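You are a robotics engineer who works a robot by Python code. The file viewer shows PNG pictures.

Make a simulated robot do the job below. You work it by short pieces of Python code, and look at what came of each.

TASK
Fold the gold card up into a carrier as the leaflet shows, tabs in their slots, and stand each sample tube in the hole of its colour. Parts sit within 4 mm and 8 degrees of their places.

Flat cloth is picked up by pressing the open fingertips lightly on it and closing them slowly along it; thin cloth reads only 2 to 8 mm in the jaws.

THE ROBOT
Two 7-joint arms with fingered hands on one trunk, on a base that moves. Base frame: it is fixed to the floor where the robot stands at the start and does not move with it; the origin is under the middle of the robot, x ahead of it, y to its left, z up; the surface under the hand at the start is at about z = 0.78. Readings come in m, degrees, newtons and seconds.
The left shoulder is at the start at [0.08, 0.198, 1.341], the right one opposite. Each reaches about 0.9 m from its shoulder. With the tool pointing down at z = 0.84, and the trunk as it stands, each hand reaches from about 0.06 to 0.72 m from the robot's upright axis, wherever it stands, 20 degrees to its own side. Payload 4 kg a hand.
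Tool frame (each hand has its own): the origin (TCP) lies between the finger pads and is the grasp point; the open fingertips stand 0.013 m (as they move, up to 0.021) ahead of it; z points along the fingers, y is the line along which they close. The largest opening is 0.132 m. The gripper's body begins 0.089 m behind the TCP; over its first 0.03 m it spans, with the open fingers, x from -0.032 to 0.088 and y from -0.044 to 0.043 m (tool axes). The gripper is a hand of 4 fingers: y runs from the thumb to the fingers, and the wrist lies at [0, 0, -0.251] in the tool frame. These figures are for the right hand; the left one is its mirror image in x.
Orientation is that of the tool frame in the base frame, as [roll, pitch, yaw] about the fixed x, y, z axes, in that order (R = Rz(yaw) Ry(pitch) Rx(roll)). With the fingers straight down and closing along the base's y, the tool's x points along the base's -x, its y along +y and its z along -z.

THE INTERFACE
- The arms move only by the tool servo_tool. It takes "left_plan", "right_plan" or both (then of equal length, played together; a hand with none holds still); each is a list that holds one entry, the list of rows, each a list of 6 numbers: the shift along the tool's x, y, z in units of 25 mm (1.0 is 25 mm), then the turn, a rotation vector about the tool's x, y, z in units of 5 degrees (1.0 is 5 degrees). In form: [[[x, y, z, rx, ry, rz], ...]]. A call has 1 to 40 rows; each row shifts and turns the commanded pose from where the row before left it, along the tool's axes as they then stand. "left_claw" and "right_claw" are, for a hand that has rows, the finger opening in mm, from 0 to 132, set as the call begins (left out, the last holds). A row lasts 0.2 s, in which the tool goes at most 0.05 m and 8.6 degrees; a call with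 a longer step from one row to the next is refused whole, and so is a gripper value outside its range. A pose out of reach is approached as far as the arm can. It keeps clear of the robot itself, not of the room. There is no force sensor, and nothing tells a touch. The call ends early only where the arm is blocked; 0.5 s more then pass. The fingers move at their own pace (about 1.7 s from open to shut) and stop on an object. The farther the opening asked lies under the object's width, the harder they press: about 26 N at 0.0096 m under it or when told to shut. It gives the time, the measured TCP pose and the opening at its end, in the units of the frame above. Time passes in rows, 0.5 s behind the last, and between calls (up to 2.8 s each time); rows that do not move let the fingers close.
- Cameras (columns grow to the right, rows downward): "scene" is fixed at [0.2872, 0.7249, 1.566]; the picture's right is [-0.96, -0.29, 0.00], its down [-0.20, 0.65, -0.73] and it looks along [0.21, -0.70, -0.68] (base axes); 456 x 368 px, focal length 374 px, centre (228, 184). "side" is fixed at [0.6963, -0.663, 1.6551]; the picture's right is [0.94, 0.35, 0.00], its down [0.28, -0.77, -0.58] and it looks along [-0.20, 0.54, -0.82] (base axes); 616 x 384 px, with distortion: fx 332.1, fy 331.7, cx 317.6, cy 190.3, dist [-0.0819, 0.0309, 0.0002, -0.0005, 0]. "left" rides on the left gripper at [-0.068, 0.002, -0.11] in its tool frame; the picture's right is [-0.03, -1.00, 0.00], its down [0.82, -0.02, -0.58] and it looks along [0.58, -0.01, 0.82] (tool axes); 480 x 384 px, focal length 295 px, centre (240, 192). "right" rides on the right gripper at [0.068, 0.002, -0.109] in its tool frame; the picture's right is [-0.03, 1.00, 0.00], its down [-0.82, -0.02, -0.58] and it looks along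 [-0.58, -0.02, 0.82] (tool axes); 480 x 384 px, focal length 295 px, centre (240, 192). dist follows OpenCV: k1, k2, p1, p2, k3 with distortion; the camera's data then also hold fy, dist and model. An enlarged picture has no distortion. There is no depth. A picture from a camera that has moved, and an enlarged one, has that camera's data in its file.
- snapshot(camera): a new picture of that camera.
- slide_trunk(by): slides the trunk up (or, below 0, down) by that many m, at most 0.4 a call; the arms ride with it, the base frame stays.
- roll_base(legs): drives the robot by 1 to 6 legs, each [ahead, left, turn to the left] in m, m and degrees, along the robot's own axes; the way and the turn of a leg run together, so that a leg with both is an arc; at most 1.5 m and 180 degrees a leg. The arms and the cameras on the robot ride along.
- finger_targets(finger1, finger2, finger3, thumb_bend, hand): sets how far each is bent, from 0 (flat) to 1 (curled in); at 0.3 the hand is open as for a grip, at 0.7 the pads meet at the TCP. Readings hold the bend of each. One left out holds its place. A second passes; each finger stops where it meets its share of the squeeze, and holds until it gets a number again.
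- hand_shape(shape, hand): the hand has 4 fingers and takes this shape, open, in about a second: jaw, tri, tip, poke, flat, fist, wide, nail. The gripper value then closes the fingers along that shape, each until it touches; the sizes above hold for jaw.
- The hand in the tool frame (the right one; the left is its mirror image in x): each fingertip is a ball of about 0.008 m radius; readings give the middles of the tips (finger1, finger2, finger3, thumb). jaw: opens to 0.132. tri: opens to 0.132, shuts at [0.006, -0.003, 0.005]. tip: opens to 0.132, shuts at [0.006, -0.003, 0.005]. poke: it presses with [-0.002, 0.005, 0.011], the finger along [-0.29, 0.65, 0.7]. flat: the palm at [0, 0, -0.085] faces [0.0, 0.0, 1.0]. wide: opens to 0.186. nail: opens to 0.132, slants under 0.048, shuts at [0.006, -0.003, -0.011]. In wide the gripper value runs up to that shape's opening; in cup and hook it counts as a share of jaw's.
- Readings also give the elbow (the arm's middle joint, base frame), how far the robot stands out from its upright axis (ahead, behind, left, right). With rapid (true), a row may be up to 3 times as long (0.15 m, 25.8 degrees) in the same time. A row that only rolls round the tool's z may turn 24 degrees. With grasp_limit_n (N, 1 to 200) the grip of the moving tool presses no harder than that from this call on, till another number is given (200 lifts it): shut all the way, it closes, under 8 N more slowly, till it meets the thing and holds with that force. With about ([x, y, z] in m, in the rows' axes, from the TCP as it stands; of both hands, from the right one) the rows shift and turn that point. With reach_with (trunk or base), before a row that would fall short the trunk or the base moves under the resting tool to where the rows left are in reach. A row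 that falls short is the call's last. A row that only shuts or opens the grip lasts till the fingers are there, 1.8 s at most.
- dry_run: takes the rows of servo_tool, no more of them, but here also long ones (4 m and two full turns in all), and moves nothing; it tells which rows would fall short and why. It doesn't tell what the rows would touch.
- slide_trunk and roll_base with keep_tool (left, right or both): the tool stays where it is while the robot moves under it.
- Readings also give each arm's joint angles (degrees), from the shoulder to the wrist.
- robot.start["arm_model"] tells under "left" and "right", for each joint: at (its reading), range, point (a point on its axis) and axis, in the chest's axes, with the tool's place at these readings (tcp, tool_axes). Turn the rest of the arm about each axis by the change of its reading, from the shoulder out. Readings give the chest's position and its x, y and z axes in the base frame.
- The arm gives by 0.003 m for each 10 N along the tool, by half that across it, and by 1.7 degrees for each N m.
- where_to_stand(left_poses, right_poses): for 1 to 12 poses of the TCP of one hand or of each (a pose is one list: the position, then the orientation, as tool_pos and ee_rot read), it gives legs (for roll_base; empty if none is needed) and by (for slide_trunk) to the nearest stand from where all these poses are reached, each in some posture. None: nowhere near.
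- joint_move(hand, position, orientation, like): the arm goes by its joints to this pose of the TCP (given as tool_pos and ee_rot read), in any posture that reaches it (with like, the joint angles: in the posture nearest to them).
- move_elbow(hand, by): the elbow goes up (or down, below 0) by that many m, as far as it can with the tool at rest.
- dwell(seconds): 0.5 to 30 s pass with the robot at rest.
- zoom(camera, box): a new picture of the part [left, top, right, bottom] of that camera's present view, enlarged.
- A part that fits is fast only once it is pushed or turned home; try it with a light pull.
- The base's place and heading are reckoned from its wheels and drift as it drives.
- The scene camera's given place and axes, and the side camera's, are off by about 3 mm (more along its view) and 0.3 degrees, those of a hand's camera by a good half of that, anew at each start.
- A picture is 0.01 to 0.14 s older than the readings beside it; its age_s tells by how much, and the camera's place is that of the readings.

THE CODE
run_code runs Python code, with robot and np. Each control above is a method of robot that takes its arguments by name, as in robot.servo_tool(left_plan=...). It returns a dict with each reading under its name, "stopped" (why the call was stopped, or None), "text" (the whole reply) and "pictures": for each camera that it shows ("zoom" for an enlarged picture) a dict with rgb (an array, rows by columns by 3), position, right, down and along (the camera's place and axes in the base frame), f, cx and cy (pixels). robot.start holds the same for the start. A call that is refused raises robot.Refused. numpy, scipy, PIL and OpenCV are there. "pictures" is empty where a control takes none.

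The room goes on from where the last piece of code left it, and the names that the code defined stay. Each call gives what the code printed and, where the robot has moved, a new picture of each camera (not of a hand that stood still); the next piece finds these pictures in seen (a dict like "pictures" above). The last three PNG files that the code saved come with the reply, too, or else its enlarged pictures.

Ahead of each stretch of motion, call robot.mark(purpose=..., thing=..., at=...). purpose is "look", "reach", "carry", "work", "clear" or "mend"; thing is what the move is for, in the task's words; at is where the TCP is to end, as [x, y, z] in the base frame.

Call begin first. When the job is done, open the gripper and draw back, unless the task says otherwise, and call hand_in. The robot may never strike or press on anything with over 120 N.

Request:
begin()

```text
The code runs in /workdir/runs/start0.
time_s: 0.0
left_tool_pos: [0.5283, -0.0311, 0.9788]
left_ee_rot: [180.0, -0.1, 180.0]
left_width: 0.1319
left_shape: jaw
left_bend: [0.3, 0.3, 0.3, 0.3]
left_fingertips: [[-0.0182, 0.0733, 0.0051], [0.018, 0.0741, 0.0046], [0.0181, -0.0742, 0.0048], [-0.0183, -0.0741, 0.0053]]
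left_joint angles: [-26.9, 18.9, 37.7, 61.3, 106.4, 163.2, -136.7]
left_elbow: [0.27, 0.1013, 1.1187]
right_tool_pos: [0.3631, -0.3927, 0.9782]
right_ee_rot: [180.0, -0.1, -180.0]
right_width: 0.1319
right_shape: jaw
right_bend: [0.3, 0.3, 0.3, 0.3]
right_fingertips: [[0.0173, 0.0742, 0.0051], [-0.0183, 0.0742, 0.005], [-0.018, -0.0745, 0.0054], [0.0179, -0.0737, 0.0046]]
right_joint angles: [34.5, -34.5, 83.2, 69.4, 105.9, 163.9, -18.7]
right_elbow: [0.1274, -0.2311, 1.1189]
trunk travel left (down, up): [-0.75, 0.09]
robot x, y, heading: [-0.0036, 0.0035, -0.1]
stands out: [0.624, 0.275, 0.288, 0.475]
chest position: [0.003, -0.0013, 1.3407]
chest axes: [[1.0, 0.0, -0.002], [0.0, 1.0, 0.0011], [0.002, -0.0011, 1.0]]
at 0 s; pictures: scene, right, left, side
```

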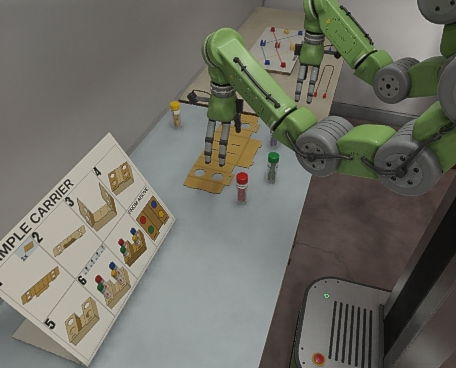

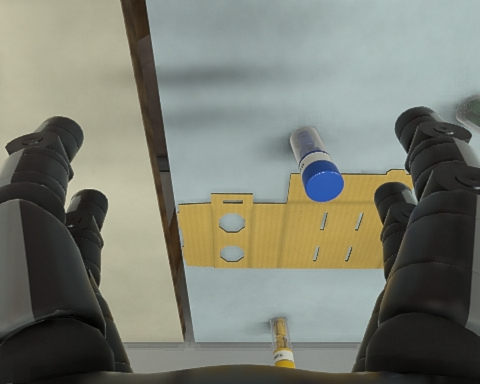

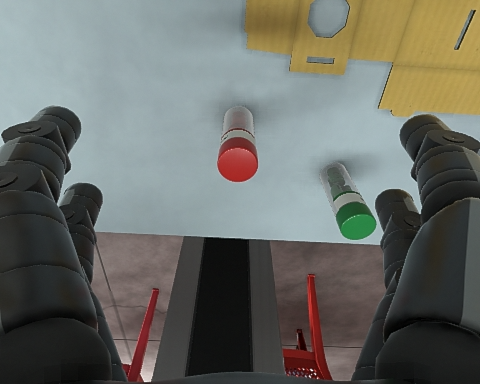

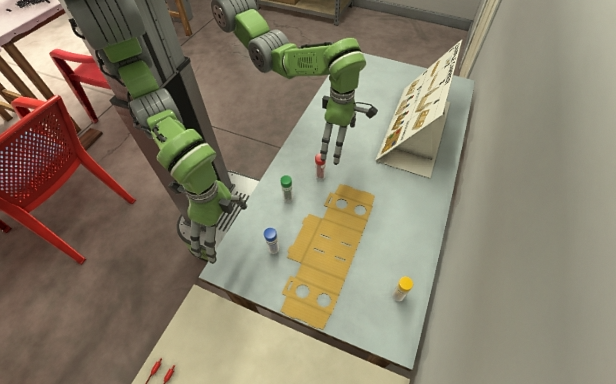

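```python
r=robot.zoom(camera="scene", box=[0,120,190,368])
r=robot.zoom(camera="side", box=[250,160,430,345])
print(robot.start.keys())
print(robot.start['arm_model'])
```

```text
dict_keys(['stopped', 'text', 'time_s', 'left_tool_pos', 'left_ee_rot', 'left_width', 'left_shape', 'left_bend', 'left_fingertips', 'left_joint angles', 'left_elbow', 'right_tool_pos', 'right_ee_rot', 'right_width', 'right_shape', 'right_bend', 'right_fingertips', 'right_joint angles', 'right_elbow', 'trunk travel left (down, up)', 'robot x, y, heading', 'stands out', 'chest position', 'chest axes', 'pictures', 'arm_model'])
{'left': {'at': [-26.91, 18.91, 37.71, 61.33, 106.42, 163.22, -136.67], 'range': [[-107.0, 107.0], [-66.0, 124.0], [-26.0, 95.0], [2.0, 147.0], [-164.0, 164.0], [-164.0, 164.0], [-172.0, 172.0]], 'point': [[0.0771, 0.1991, 0.1001], [0.0773, 0.1989, 0.0001], [0.1262, 0.1741, -0.1587], [0.269, 0.1016, -0.2206], [0.361, 0.055, -0.2065], [0.5242, -0.0279, -0.1088], [0.5244, -0.028, -0.1788]], 'axis': [[-0.002, 0.0011, 1.0], [-0.4526, -0.8917, 0.0], [-0.4526, -0.8917, 0.0], [-0.4526, -0.8917, 0.0], [-0.7868, 0.3993, -0.4706], [-0.6313, 0.5949, 0.4975], [-0.003, 0.0013, 1.0]], 'slides': [False, False, False, False, False, False, False], 'tcp': [0.525, -0.0282, -0.3602], 'tool_axes': [[-1.0, 0.0001, -0.003], [0.0, 1.0, -0.0013], [0.003, -0.0013, -1.0]]}, 'right': {'at': [34.55, -34.46, 83.21, 69.36, 105.85, 163.88, -18.71], 'range': [[-107.0, 107.0], [-66.0, 124.0], [-26.0, 95.0], [2.0, 147.0], [-164.0, 164.0], [-164.0, 164.0], [-172.0, 172.0]], 'point': [[0.0771, -0.196, 0.1006], [0.0773, -0.1961, 0.0005], [-0.0006, -0.1424, -0.1382], [0.1231, -0.2275, -0.2215], [0.208, -0.286, -0.207], [0.3585, -0.3897, -0.1088], [0.3587, -0.3898, -0.1788]], 'axis': [[0.002, -0.0011, -1.0], [-0.5671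, -0.8236, -0.0003], [-0.5671, -0.8236, -0.0003], [-0.5671, -0.8236, -0.0003], [0.7255, -0.4997, 0.4732], [0.8218, -0.2785, -0.4971], [0.0034, -0.0012, -1.0]], 'slides': [False, False, False, False, False, False, False], 'tcp': [0.3593, -0.39, -0.3602], 'tool_axes': [[-1.0, 0.0001, -0.0034], [0.0001, 1.0, -0.0012], [0.0034, -0.0012, -1.0]]}}
at 0 s; pictures: 002_zoom.png, 003_zoom.png
```

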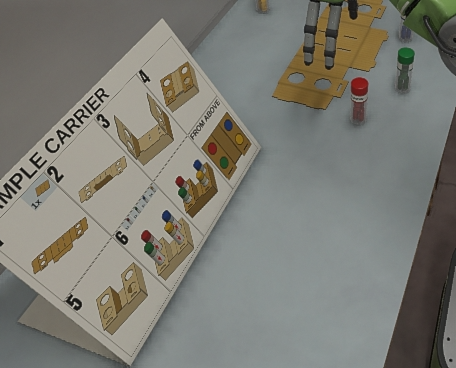

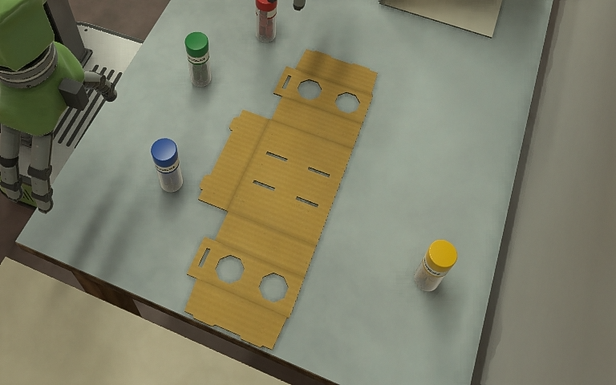

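```python
from PIL import Image
import cv2
def Z(cam,box,name=None,scale=2):
    r=robot.zoom(camera=cam,box=box)
    p=r['pictures']['zoom']
    if name:
        im=Image.fromarray(p['rgb']); im=im.resize((int(im.width*scale),int(im.height*scale)),Image.LANCZOS); im.save(name)
    return p
a=Z('scene',[0,225,90,315],'a.png')
b=Z('scene',[60,160,150,240],'b.png')
c=Z('scene',[50,270,140,360],'c.png')
print(a['rgb'].shape,{k:v for k,v in a.items() if k!='rgb'})
```

```text
(368, 456, 3) {'position': array([0.2872, 0.7249, 1.566 ]), 'right': array([-0.9569, -0.2904,  0.    ]), 'down': array([-0.1979,  0.6522, -0.7318]), 'along': array([ 0.2125, -0.7002, -0.6816]), 'f': 1528.4, 'cx': 932.3, 'cy': -167.6, 'age_s': 0.047}
at 0 s; pictures: a.png, b.png, c.png
```

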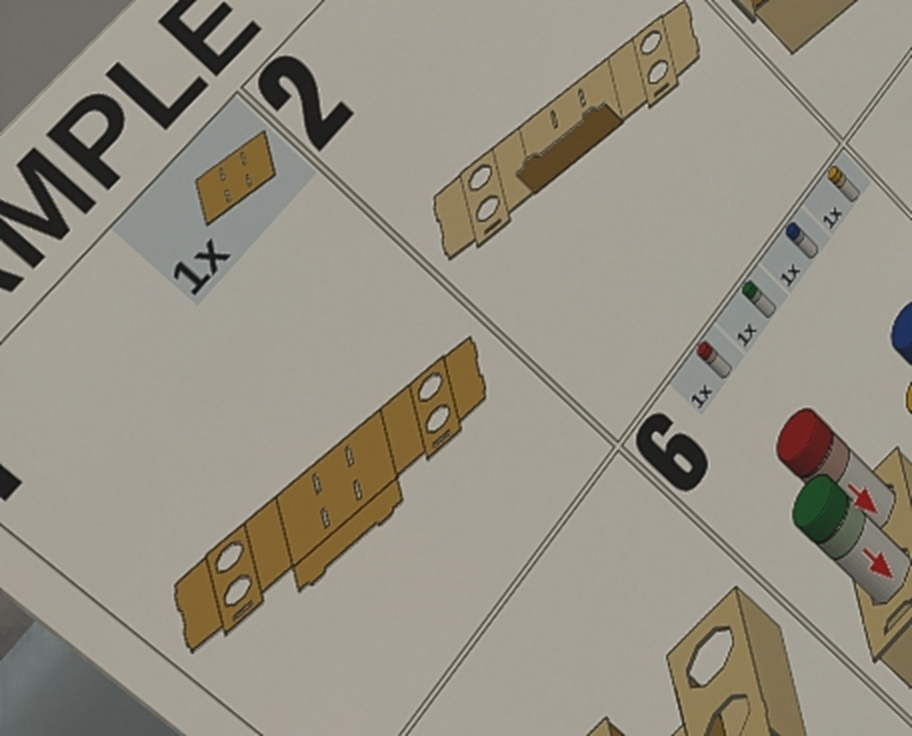

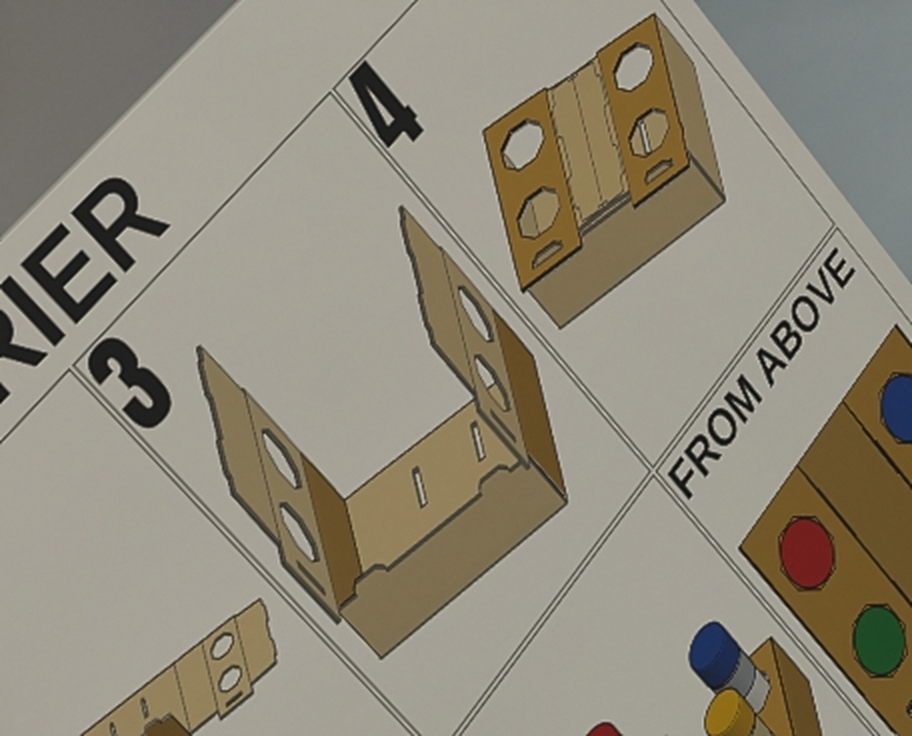

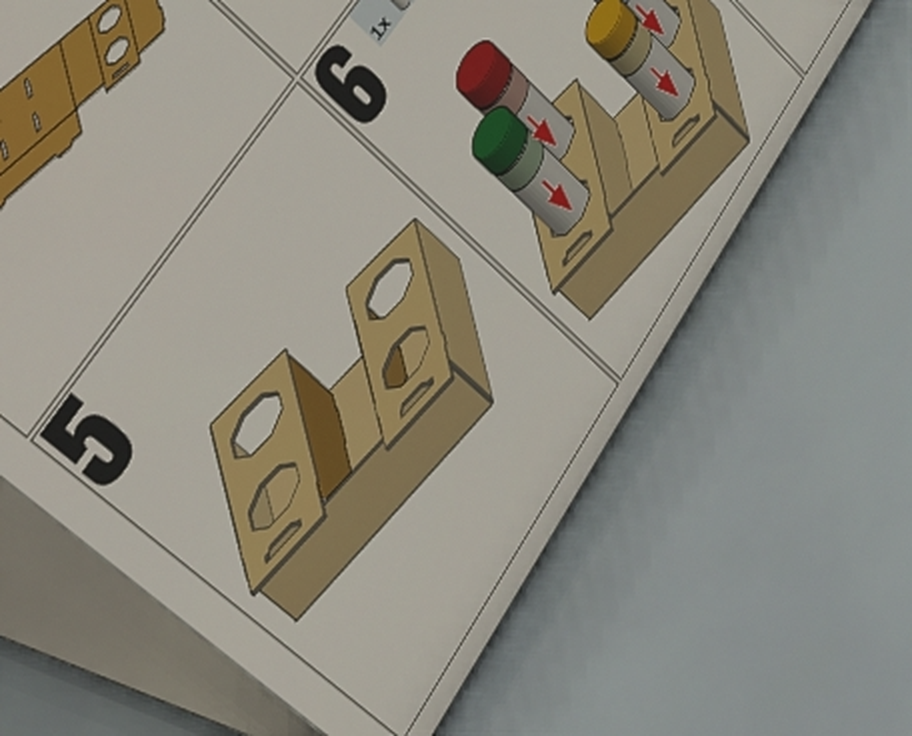

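```python
def mosaic(cam,x0,y0,x1,y1,S=6,W=456,H=368):
    out=np.zeros(((y1-y0)*S,(x1-x0)*S,3),np.uint8)
    base=robot.start['pictures'][cam]
    tw,th=W//6,H//6
    for y in range(y0,y1,th-6):
        for x in range(x0,x1,tw-6):
            xx=min(x,W-tw); yy=min(y,H-th)
            p=robot.zoom(camera=cam,box=[xx,yy,xx+tw,yy+th])['pictures']['zoom']
            s=p['f']/base['f']
            # out pixel (U,V): u=x0+U/S ; zoom px = (u-cx)*s+cx'
            M=np.array([[s/S,0,(x0-base['cx'])*s+p['cx']],[0,s/S,(y0-base['cy'])*s+p['cy']]])
            w=cv2.warpAffine(p['rgb'],M,(out.shape[1],out.shape[0]),flags=cv2.INTER_LINEAR|cv2.WARP_INVERSE_MAP)
            m=cv2.warpAffine(np.ones(p['rgb'].shape[:2],np.uint8),M,(out.shape[1],out.shape[0]),flags=cv2.INTER_NEAREST|cv2.WARP_INVERSE_MAP)
            m=cv2.erode(m,np.ones((5,5),np.uint8))>0
            out[m]=w[m]
    return out
mo=mosaic('scene',0,125,185,368)
S=6
src=np.float32([[109,132],[176,222],[88,366],[-30,262]])
# corners TR, BR, BL, TL(approx)
src=np.float32([[109,132],[175.5,221.5],[88,366],[-25,264]])
src=(src-[0,125])*S
dst=np.float32([[1500,0],[1500,1050],[0,1050],[0,0]])
Hh=cv2.getPerspectiveTransform(src.astype(np.float32),dst)
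w=cv2.warpPerspective(mo,Hh,(1500,1050))
Image.fromarray(w).save('leaf.png')
```

```text
at 0 s; pictures: leaf.png
```

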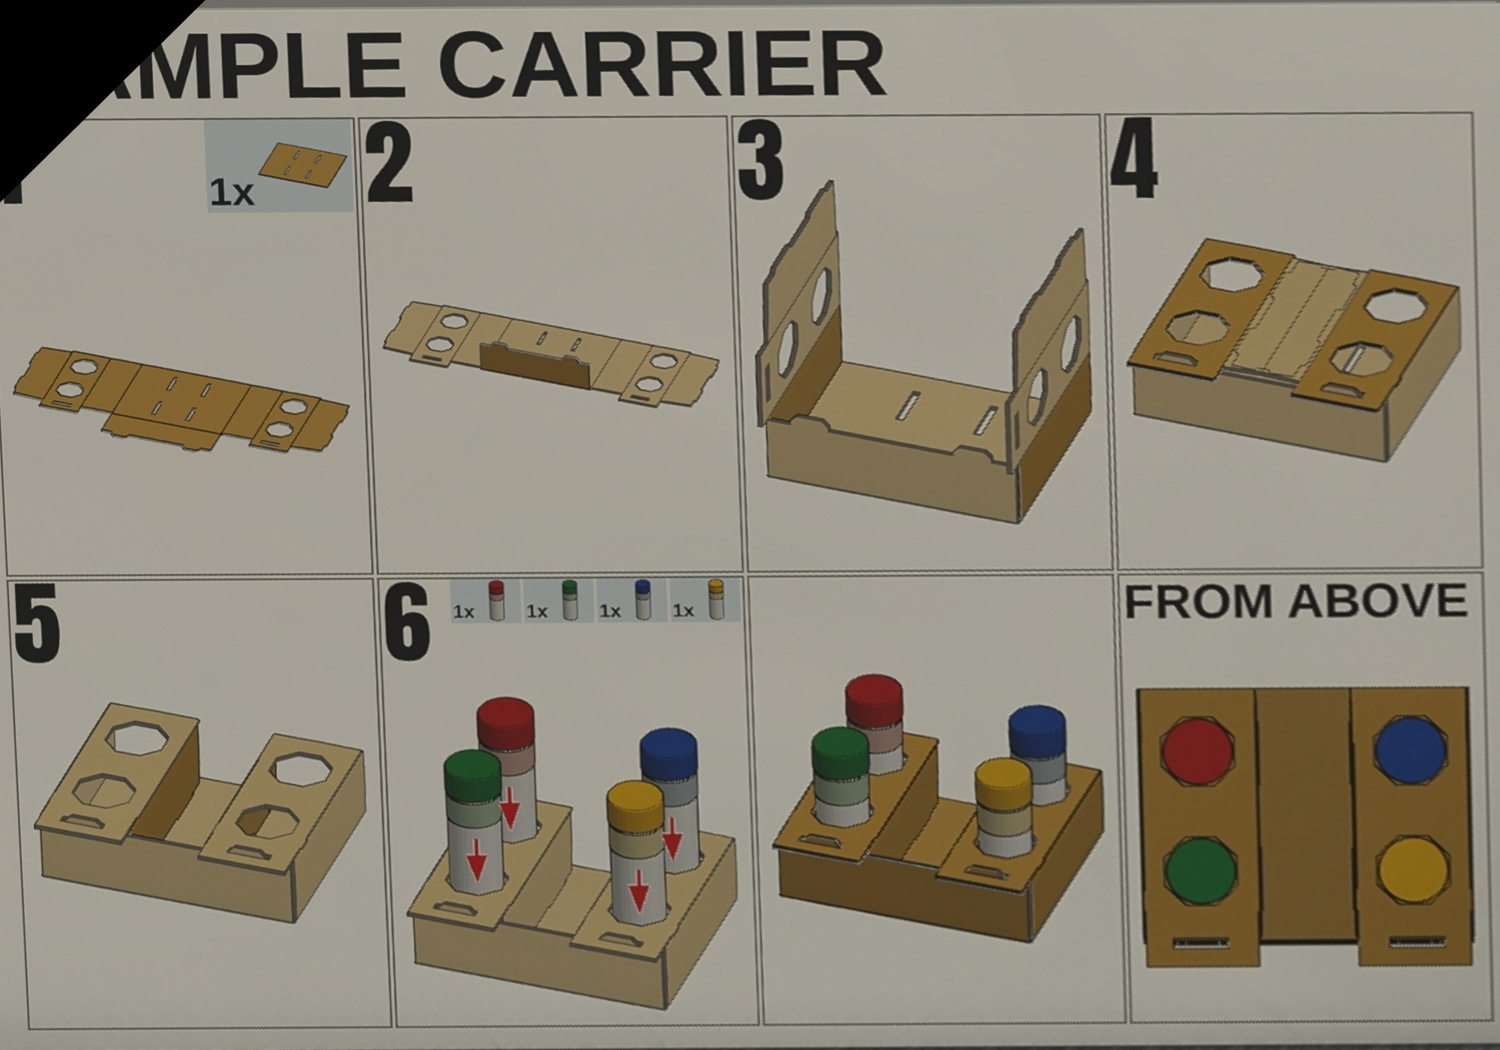

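```python
from scipy.spatial.transform import Rotation as Rot
def proj(p,P):
    P=np.asarray(P,float); d=P-np.asarray(p['position'])
    x=d@np.asarray(p['right']); y=d@np.asarray(p['down']); z=d@np.asarray(p['along'])
    x=x/z; y=y/z
    if p.get('dist') is not None and np.any(p.get('dist')):
        k1,k2,p1,p2,k3=p['dist']; r2=x*x+y*y; g=1+k1*r2+k2*r2**2+k3*r2**3
        x,y=x*g+2*p1*x*y+p2*(r2+2*x*x), y*g+p1*(r2+2*y*y)+2*p2*x*y
    return np.stack([p['cx']+p['f']*x,p['cy']+p.get('fy',p['f'])*y],-1)
def ray(p,u,v):
    x=(u-p['cx'])/p['f']; y=(v-p['cy'])/p.get('fy',p['f'])
    if p.get('dist') is not None and np.any(p.get('dist')):
        x,y=cv2.undistortPoints(np.array([[[x,y]]],float),np.eye(3),np.array(p['dist'],float))[0,0]
    d=x*np.asarray(p['right'])+y*np.asarray(p['down'])+np.asarray(p['along']); return np.asarray(p['position']),d/np.linalg.norm(d)
def onz(p,u,v,z):
    o,d=ray(p,u,v); return o+d*(z-o[2])/d[2]
def tri(obs):
    A=np.zeros((3,3)); b=np.zeros(3); R=[]
    for p,u,v in obs:
        o,d=ray(p,u,v); M=np.eye(3)-np.outer(d,d); A+=M; b+=M@o; R.append((o,M))
    X=np.linalg.solve(A,b); return X,[round(float(np.linalg.norm(M@(X-o))),4) for o,M in R]
def ortho(ps,x0,x1,y0,y1,z,res=0.0004,grid=0.02):
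    # image: up=+x, left=+y
    xs=np.arange(x1,x0,-res); ys=np.arange(y1,y0,-res)
    X,Y=np.meshgrid(xs,ys,indexing='ij'); P=np.stack([X,Y,np.full_like(X,z)],-1)
    out=np.zeros(X.shape+(3,),np.uint8)
    for p in ps:
        uv=(proj(p,P)-0.5).astype(np.float32)
        w=cv2.remap(p['rgb'],uv[...,0],uv[...,1],cv2.INTER_CUBIC)
        h,ww=p['rgb'].shape[:2]
        m=(uv[...,0]>1)&(uv[...,0]<ww-2)&(uv[...,1]>1)&(uv[...,1]<h-2)
        out[m]=w[m]
    out=np.ascontiguousarray(out)
    if grid:
        for x in np.arange(np.ceil(x0/grid)*grid,x1,grid):
            r=int(round((x1-x)/res)); cv2.line(out,(0,r),(10,r),(255,0,0),1); cv2.putText(out,'%.2f'%x,(12,r+4),0,0.35,(255,0,0),1)
        for y in np.arange(np.ceil(y0/grid)*grid,y1,grid):
            c=int(round((y1-y)/res)); cv2.line(out,(c,0),(c,10),(255,0,0),1); cv2.putText(out,'%.2f'%y,(c-14,22),0,0.35,(255,0,0),1)
    return out
def zs(cam,pts,pad=8):
    base=robot.snapshot(camera=cam)['pictures'][cam]
    uv=proj(base,pts); H,W=base['rgb'].shape[:2]
    x0,y0=np.maximum(uv.min(0)-pad,0); x1,y1=np.minimum(uv.max(0)+pad,[W,H])
    return robot.zoom(camera=cam,box=[int(x0),int(y0),int(x1),int(y1)])['pictures']['zoom']
def tiles(cam,x0,x1,y0,y1,z,n=3):
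    ys=np.linspace(y0,y1,n+1)
    return [zs(cam,[[x,y,z] for x in (x0,x1) for y in ys[i:i+2]]) for i in range(n)]
T={c:tiles(c,0.42,0.64,-0.46,0.02,0.78,4) for c in ['side','scene']}
for c in T: Image.fromarray(ortho(T[c],0.40,0.66,-0.48,0.04,0.78)).save(c+'_o.png')
st=robot.start['pictures']
Image.fromarray(ortho([st['left'],st['right']],0.40,0.66,-0.48,0.04,0.78)).save('h_o.png')
print({k:v for k,v in st['side'].items() if k!='rgb'})
```

```text
{'position': array([ 0.6963, -0.663 ,  1.6551]), 'right': array([0.9379, 0.347 , 0.    ]), 'down': array([ 0.2833, -0.7657, -0.5774]), 'along': array([-0.2003,  0.5415, -0.8165]), 'f': 332.1, 'cx': 317.6, 'cy': 190.3, 'fy': 331.7, 'dist': array([-0.0819,  0.0309,  0.0002, -0.0005,  0.    ]), 'model': 'radial', 'age_s': 0.04}
at 0 s; pictures: side_o.png, scene_o.png, h_o.png
```

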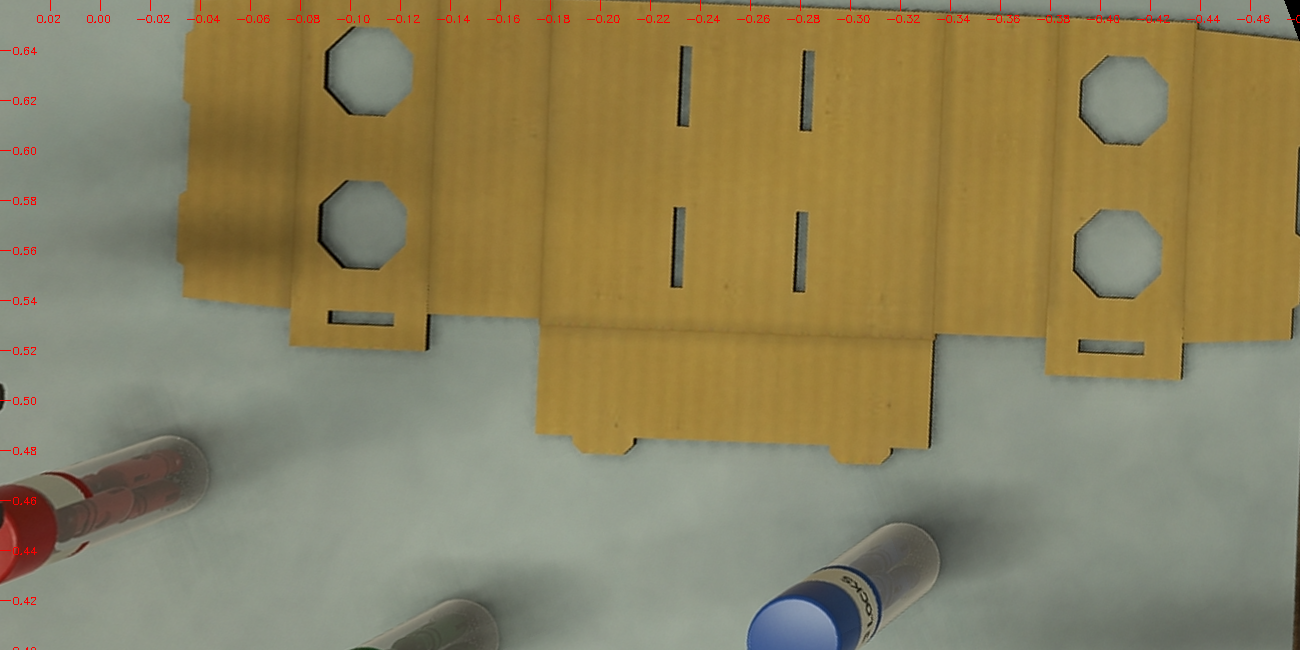

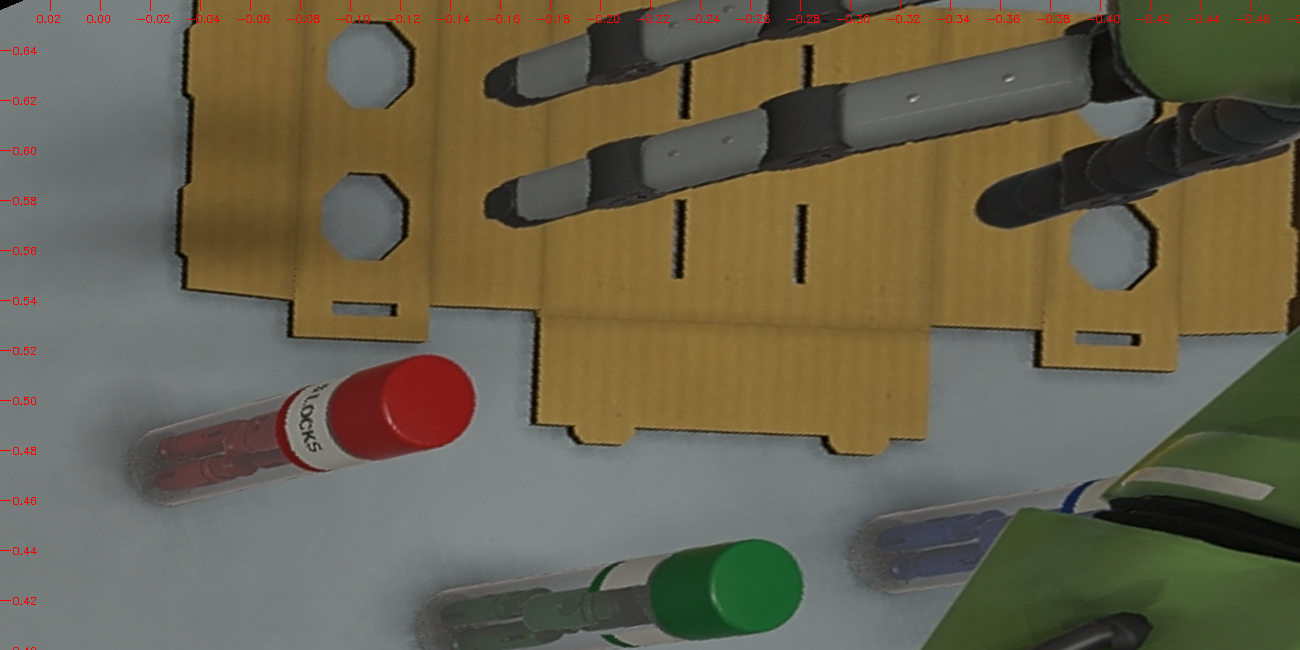

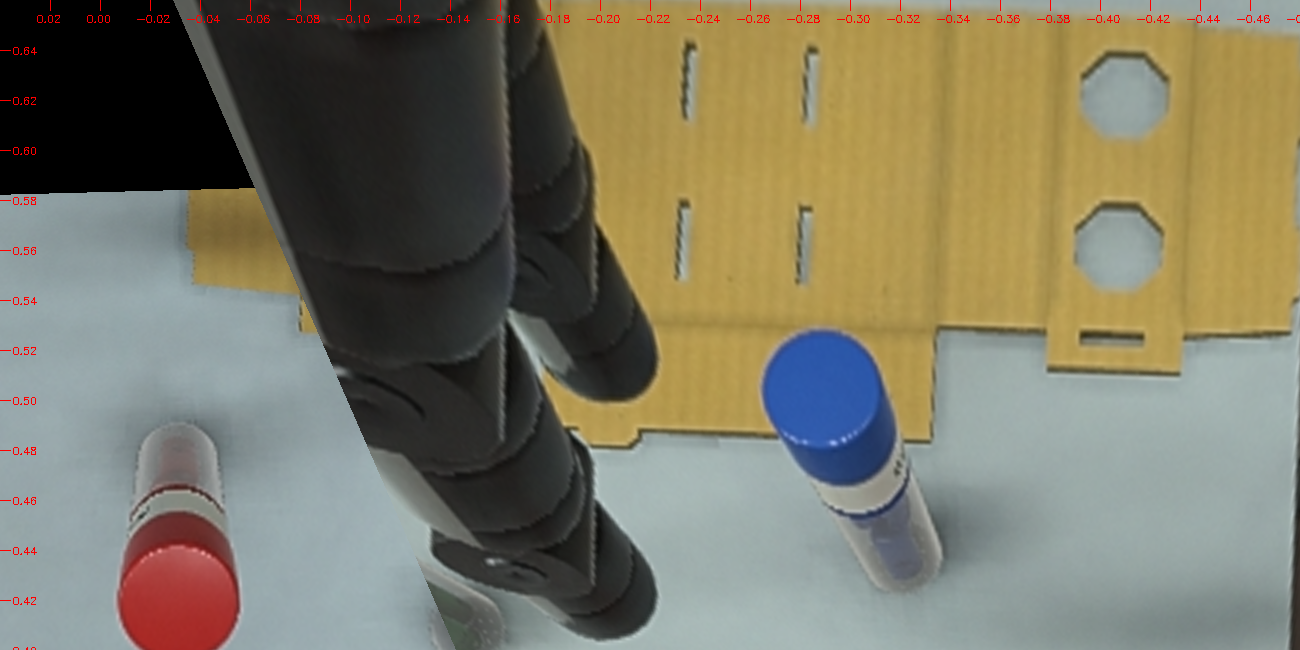

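```python
T={c:tiles(c,0.46,0.68,-0.52,0.0,0.78,5) for c in ['side','scene']}
Image.fromarray(ortho(T['side'],0.45,0.69,-0.53,0.0,0.78,res=0.00033)).save('side_o.png')
a=Z('side',[275,280,335,335],'a.png',1.6)
b=Z('right',[150,160,300,280],'b.png',2)
```

```text
at 0 s; pictures: side_o.png, a.png, b.png
```

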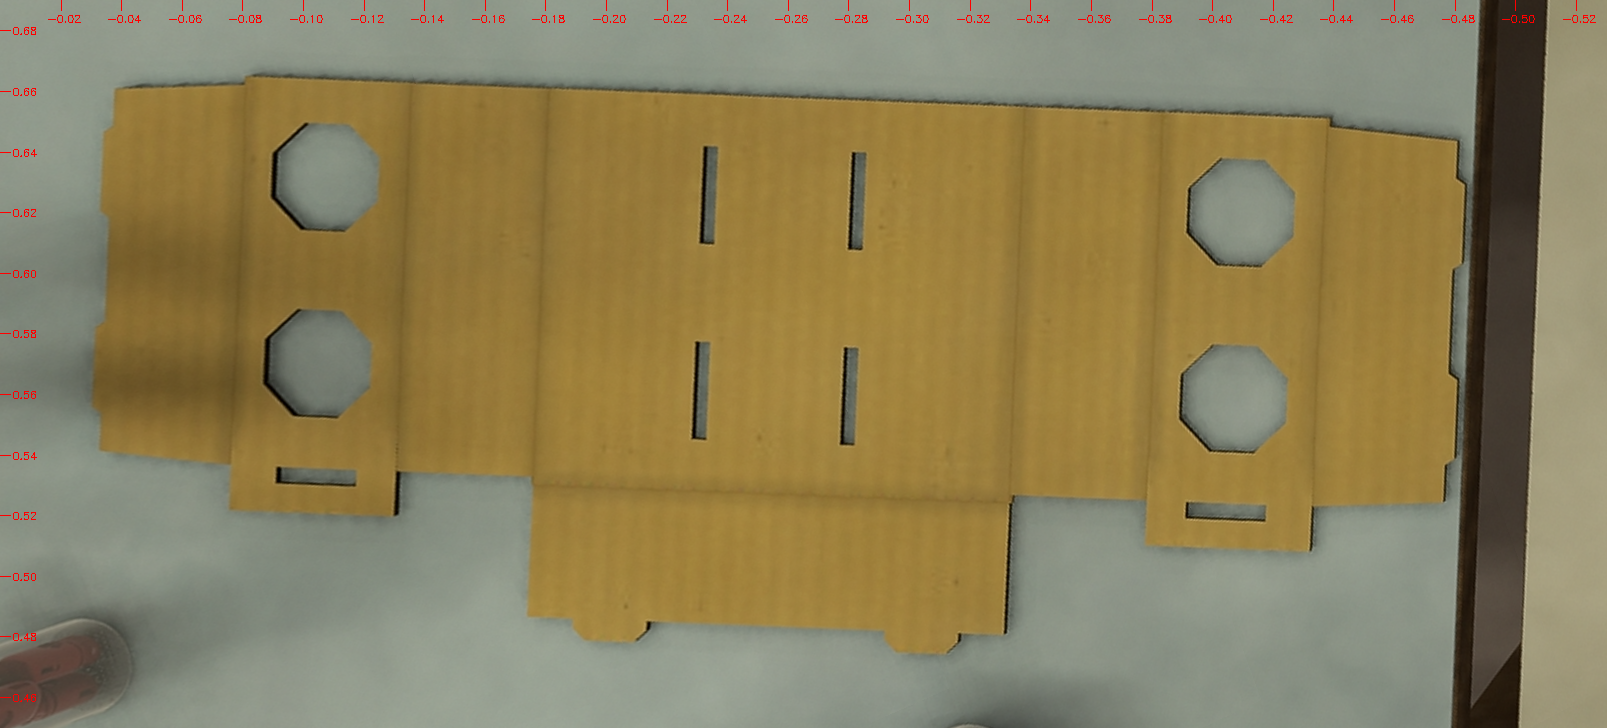

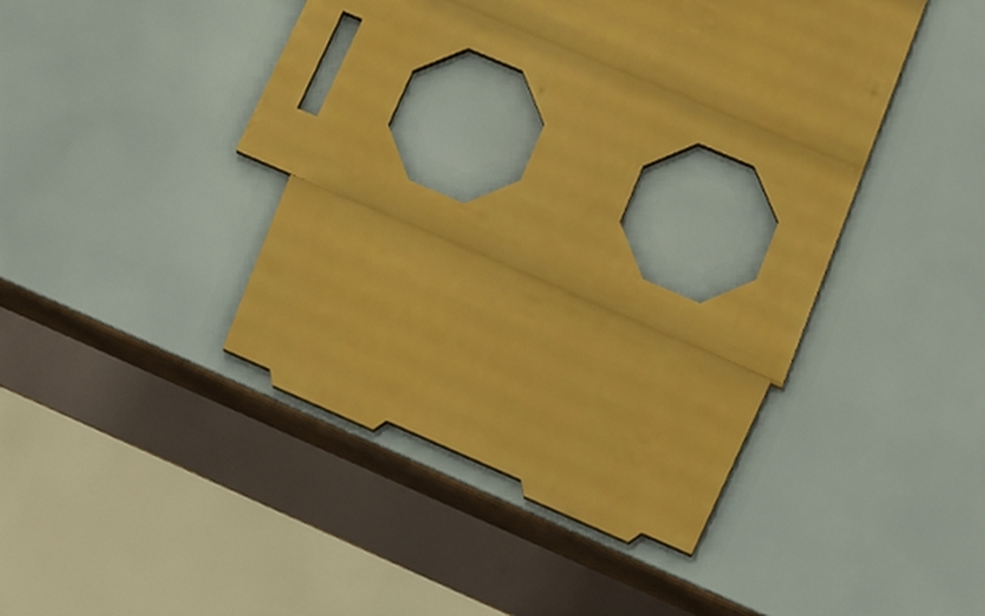

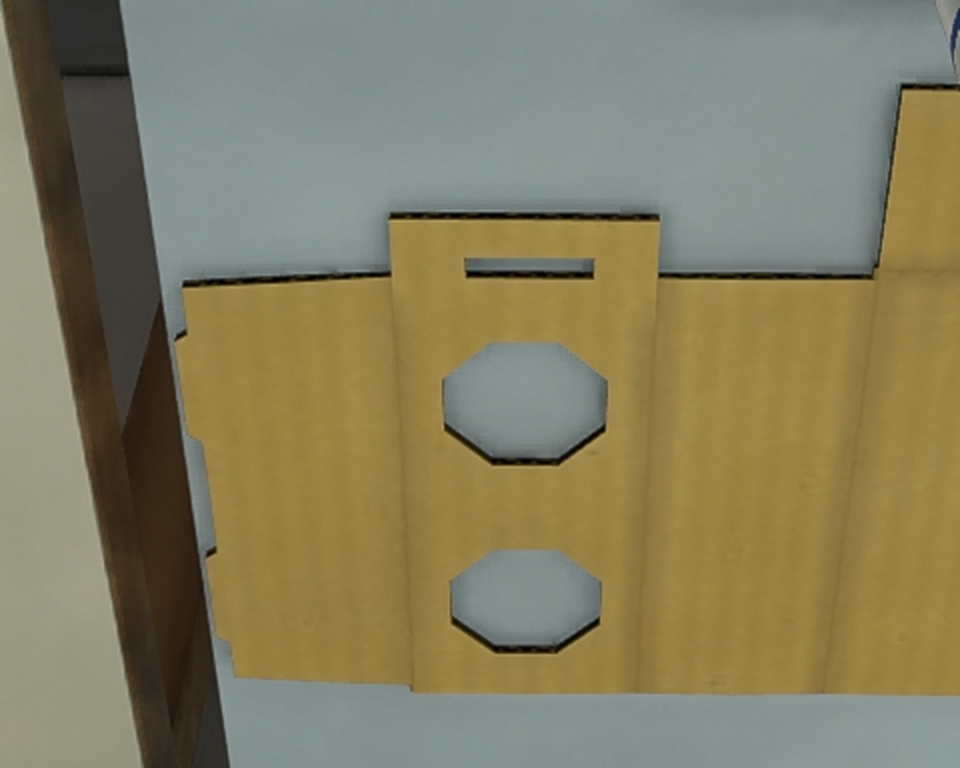

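```python
a=Z('side',[315,125,365,175],'a.png',1.6)
b=Z('scene',[195,115,250,175],'b.png',2)
c=Z('left',[0,90,120,240],'c.png',2)
```

```text
at 0 s; pictures: a.png, b.png, c.png
```

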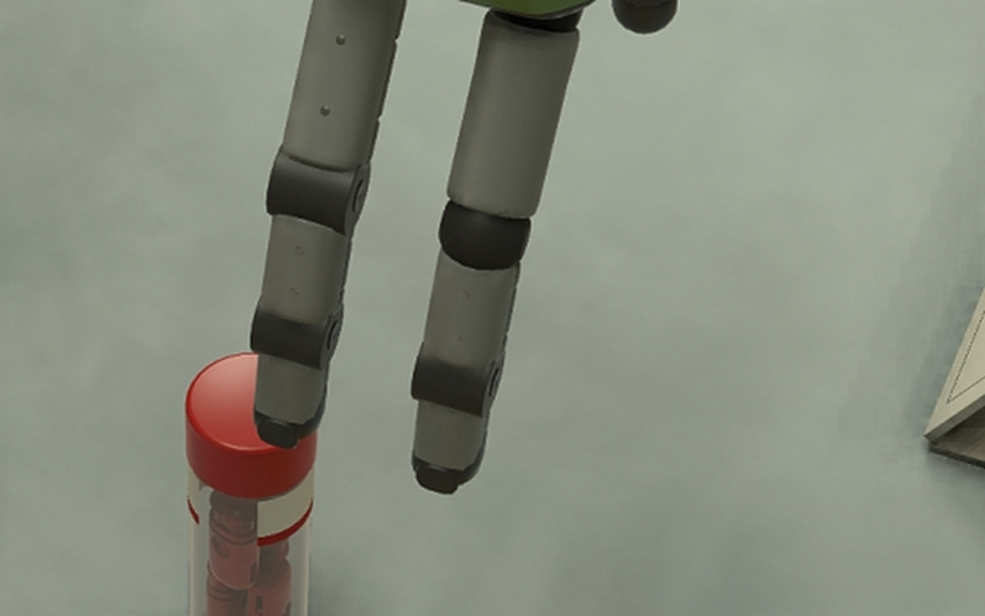

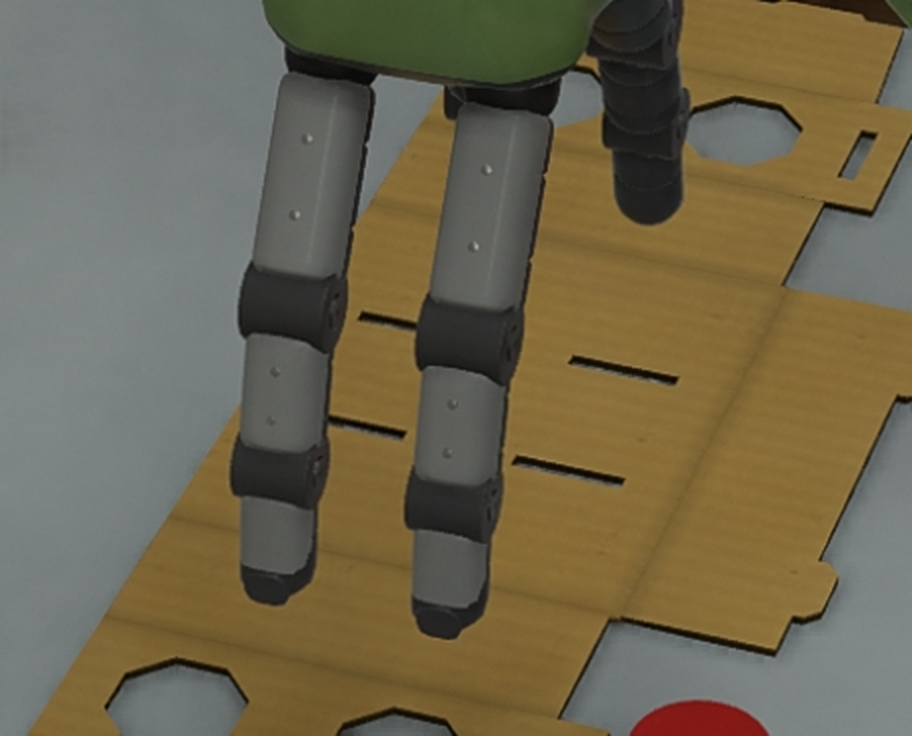

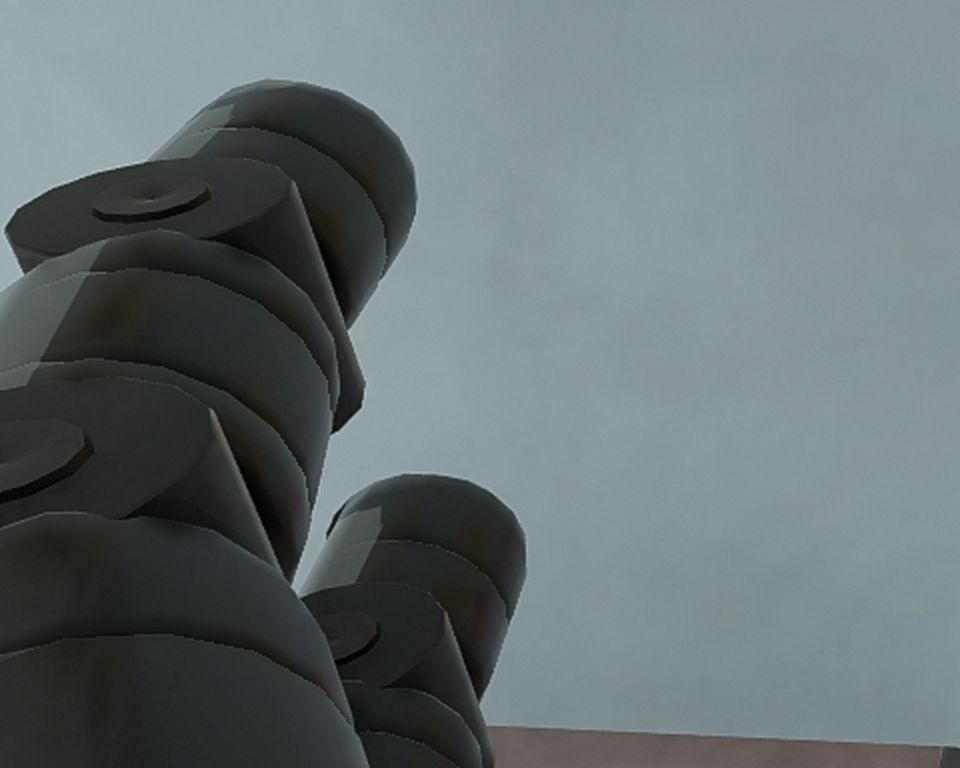

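```python
def px2w(c,r): return np.array([0.69-r*0.00033,-c*0.00033])
A_,B_=px2w(246,75),px2w(1329,117)
bdir=(A_-B_)/np.linalg.norm(A_-B_); adir=np.array([bdir[1],-bdir[0]])
print(bdir,np.degrees(np.arctan2(adir[1],adir[0])))
O=(A_+B_)/2
for n,(c,r) in dict(TLfo=(246,75),lipLo=(230,509),lipLi=(395,515),lipRi=(1146,544),lipRo=(1310,549),FL=(528,615),FR=(1005,633),
  tabL0=(571,618),tabL1=(584,640),tabL2=(635,641),tabL3=(647,620),tabR0=(884,630),tabR1=(896,652),tabR2=(947,653),tabR3=(959,632),
  hFL=(533,486),hFR=(1009,504),h1Lf=(549,89),h1Rf=(1025,106),h2Lf=(412,84),h2Rf=(1164,112),ewLn=(398,471),ewRn=(1147,499),ewL=(532,476),
  s1a=(704,146),s1b=(717,146),s1c=(713,243),s2a=(695,342),s2c=(706,439),s3a=(852,152),s3b=(866,152),s4c=(854,445),
  slL0=(277,466),slL1=(356,486),slR0=(1186,502),slR1=(1265,521),hLf=(326,177),hLn=(318,363),hRf=(1241,212),hRn=(1234,398),
  iLf=(116,89),iLn=(100,450),iRf=(1457,141),iRn=(1444,501),tR1=(1465,184),tR2=(1462,262),tR3=(1457,379),tR4=(1454,459),iLhf=(245,84),iLhn=(231,463)).items():
    d=px2w(c,r)-O; print(n,np.round([d@adir*1000,d@bdir*1000],1),end='; ')
print(O)
a=Z('side',[0,60,260,330],'a.png',1.8)
b=Z('scene',[250,90,456,368],'b.png',2)
print(robot.start['text'])
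```

```text
[0.03875203 0.99924886] -2.2208840482236036
TLfo [ -0.  178.8]; lipLo [-143.3  178.6]; lipLi [-143.2  124.1]; lipRi [-143.1 -123.9]; lipRo [-142.7 -178.1]; FL [-174.5   78.9]; FR [-174.3  -78.6]; tabL0 [-174.9   64.7]; tabL1 [-182.    60.1]; tabL2 [-181.7   43.3]; tabL3 [-174.6   39.6]; tabR0 [-174.9  -38.6]; tabR1 [-182.   -42.9]; tabR2 [-181.6  -59.7]; tabR3 [-174.6  -63.4]; hFL [-131.9   78.9]; hFR [-131.7  -78.3]; h1Lf [-0.7 78.7]; h1Rf [ -0.3 -78.4]; h2Lf [ -0.8 124. ]; h2Rf [  -0.5 -124.4]; ewLn [-128.6  123.6]; ewRn [-128.3 -123.7]; ewL [-128.6   79.4]; s1a [-17.6  26.9]; s1b [-17.4  22.6]; s1c [-49.4  22.7]; s2a [-82.3  27.4]; s2c [-114.1   22.5]; s3a [-17.6 -22. ]; s3b [-17.5 -26.6]; s4c [-114.2  -26.4]; slL0 [-128.5  163.6]; slL1 [-134.1  137.3]; slR0 [-128.8 -136.6]; slR1 [-134.  -162.9]; hLf [-32.6 151.1]; hLn [-94.  151.4]; hRf [ -32.5 -151. ]; hRn [ -93.9 -151.1]; iLf [ -6.3 221.5]; iLn [-125.5  222.2]; iRf [  -6.3 -221.3]; iRn [-125.2 -221.7]; tR1 [ -20.4 -224.5]; tR2 [ -46.1 -224.5]; tR3 [ -84.8 -224.4]; tR4 [-111.2 -224.4]; iLhf [ -3. 179.]; iLhn [-128.1  178.8]; [ 0.65832  -0.259875]
time_s: 0.0
left_tool_pos: [0.5283, -0.0311, 0.9788]
left_ee_rot: [180.0, -0.1, 180.0]
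left_width: 0.1319
left_shape: jaw
left_bend: [0.3, 0.3, 0.3, 0.3]
left_fingertips: [[-0.0182, 0.0733, 0.0051], [0.018, 0.0741, 0.0046], [0.0181, -0.0742, 0.0048], [-0.0183, -0.0741, 0.0053]]
left_joint angles: [-26.9, 18.9, 37.7, 61.3, 106.4, 163.2, -136.7]
left_elbow: [0.27, 0.1013, 1.1187]
right_tool_pos: [0.3631, -0.3927, 0.9782]
right_ee_rot: [180.0, -0.1, -180.0]
right_width: 0.1319
right_shape: jaw
right_bend: [0.3, 0.3, 0.3, 0.3]
right_fingertips: [[0.0173, 0.0742, 0.0051], [-0.0183, 0.0742, 0.005], [-0.018, -0.0745, 0.0054], [0.0179, -0.0737, 0.0046]]
right_joint angles: [34.5, -34.5, 83.2, 69.4, 105.9, 163.9, -18.7]
right_elbow: [0.1274, -0.2311, 1.1189]
trunk travel left (down, up): [-0.75, 0.09]
robot x, y, heading: [-0.0036, 0.0035, -0.1]
stands out: [0.624, 0.275, 0.288, 0.475]
chest position: [0.003, -0.0013, 1.3407]
chest axes: [[1.0, 0.0, -0.002], [0.0, 1.0, 0.0011], [0.002, -0.0011, 1.0]]
at 0 s; pictures: a.png, b.png
```

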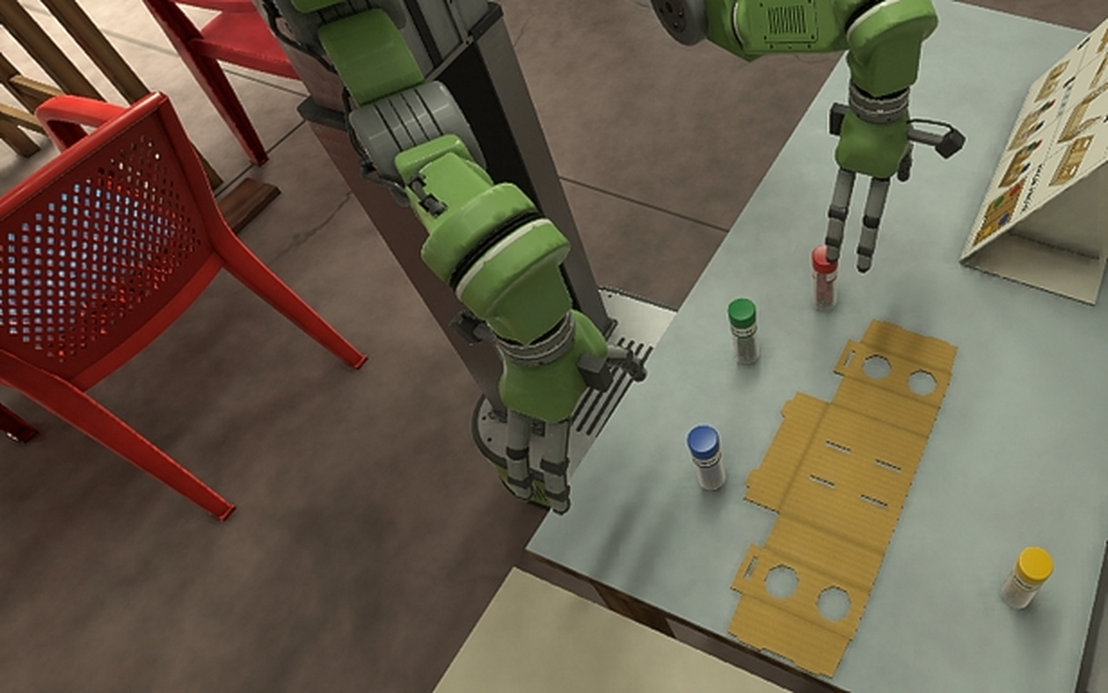

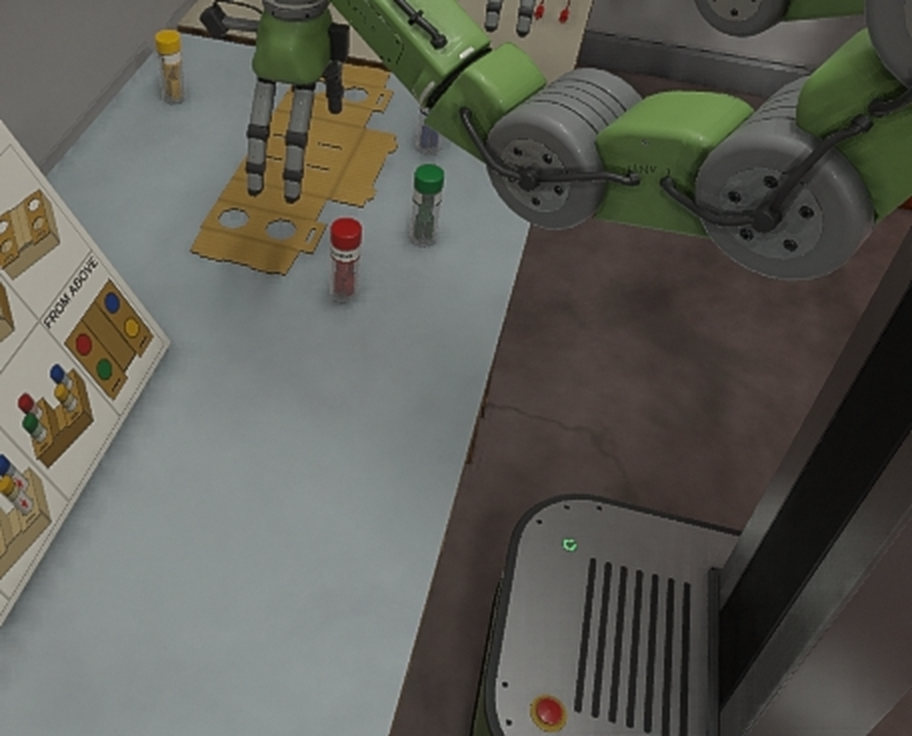

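```python
def sheet(ps,name,cols=2,size=(600,480)):
    ims=[]
    for p in ps:
        im=p['rgb'] if isinstance(p,dict) else p
        ims.append(im)
    h=max(i.shape[0] for i in ims); w=max(i.shape[1] for i in ims)
    rows=(len(ims)+cols-1)//cols
    out=np.zeros((rows*h,cols*w,3),np.uint8)
    for k,i in enumerate(ims): out[k//cols*h:k//cols*h+i.shape[0],k%cols*w:k%cols*w+i.shape[1]]=i
    Image.fromarray(out).save(name)
def around(cam,P,rad):
    P=np.array(P,float)
    return zs(cam,[P+rad*np.array(d) for d in [(1,0,0),(-1,0,0),(0,1,0),(0,-1,0),(0,0,1),(0,0,-1)]],pad=2)
tg=dict(red=[0.472,-0.028,0.83],green=[0.405,-0.145,0.83],blue=[0.437,-0.32,0.83],yellow=[0.80,-0.33,0.83])
TZ={}
for n,cams in dict(red=['side','scene','left'],green=['side','scene','left'],blue=['side','right'],yellow=['side','scene','right']).items():
    for c in cams: TZ[n,c]=around(c,tg[n],0.07)
sheet([TZ['red',c] for c in ['side','scene','left']]+[TZ['green',c] for c in ['side','scene','left']],'a.png',3)
sheet([TZ['yellow',c] for c in ['side','scene','right']]+[TZ['blue',c] for c in ['side','right']],'b.png',3)
```

```text
at 0 s; pictures: a.png, b.png
```

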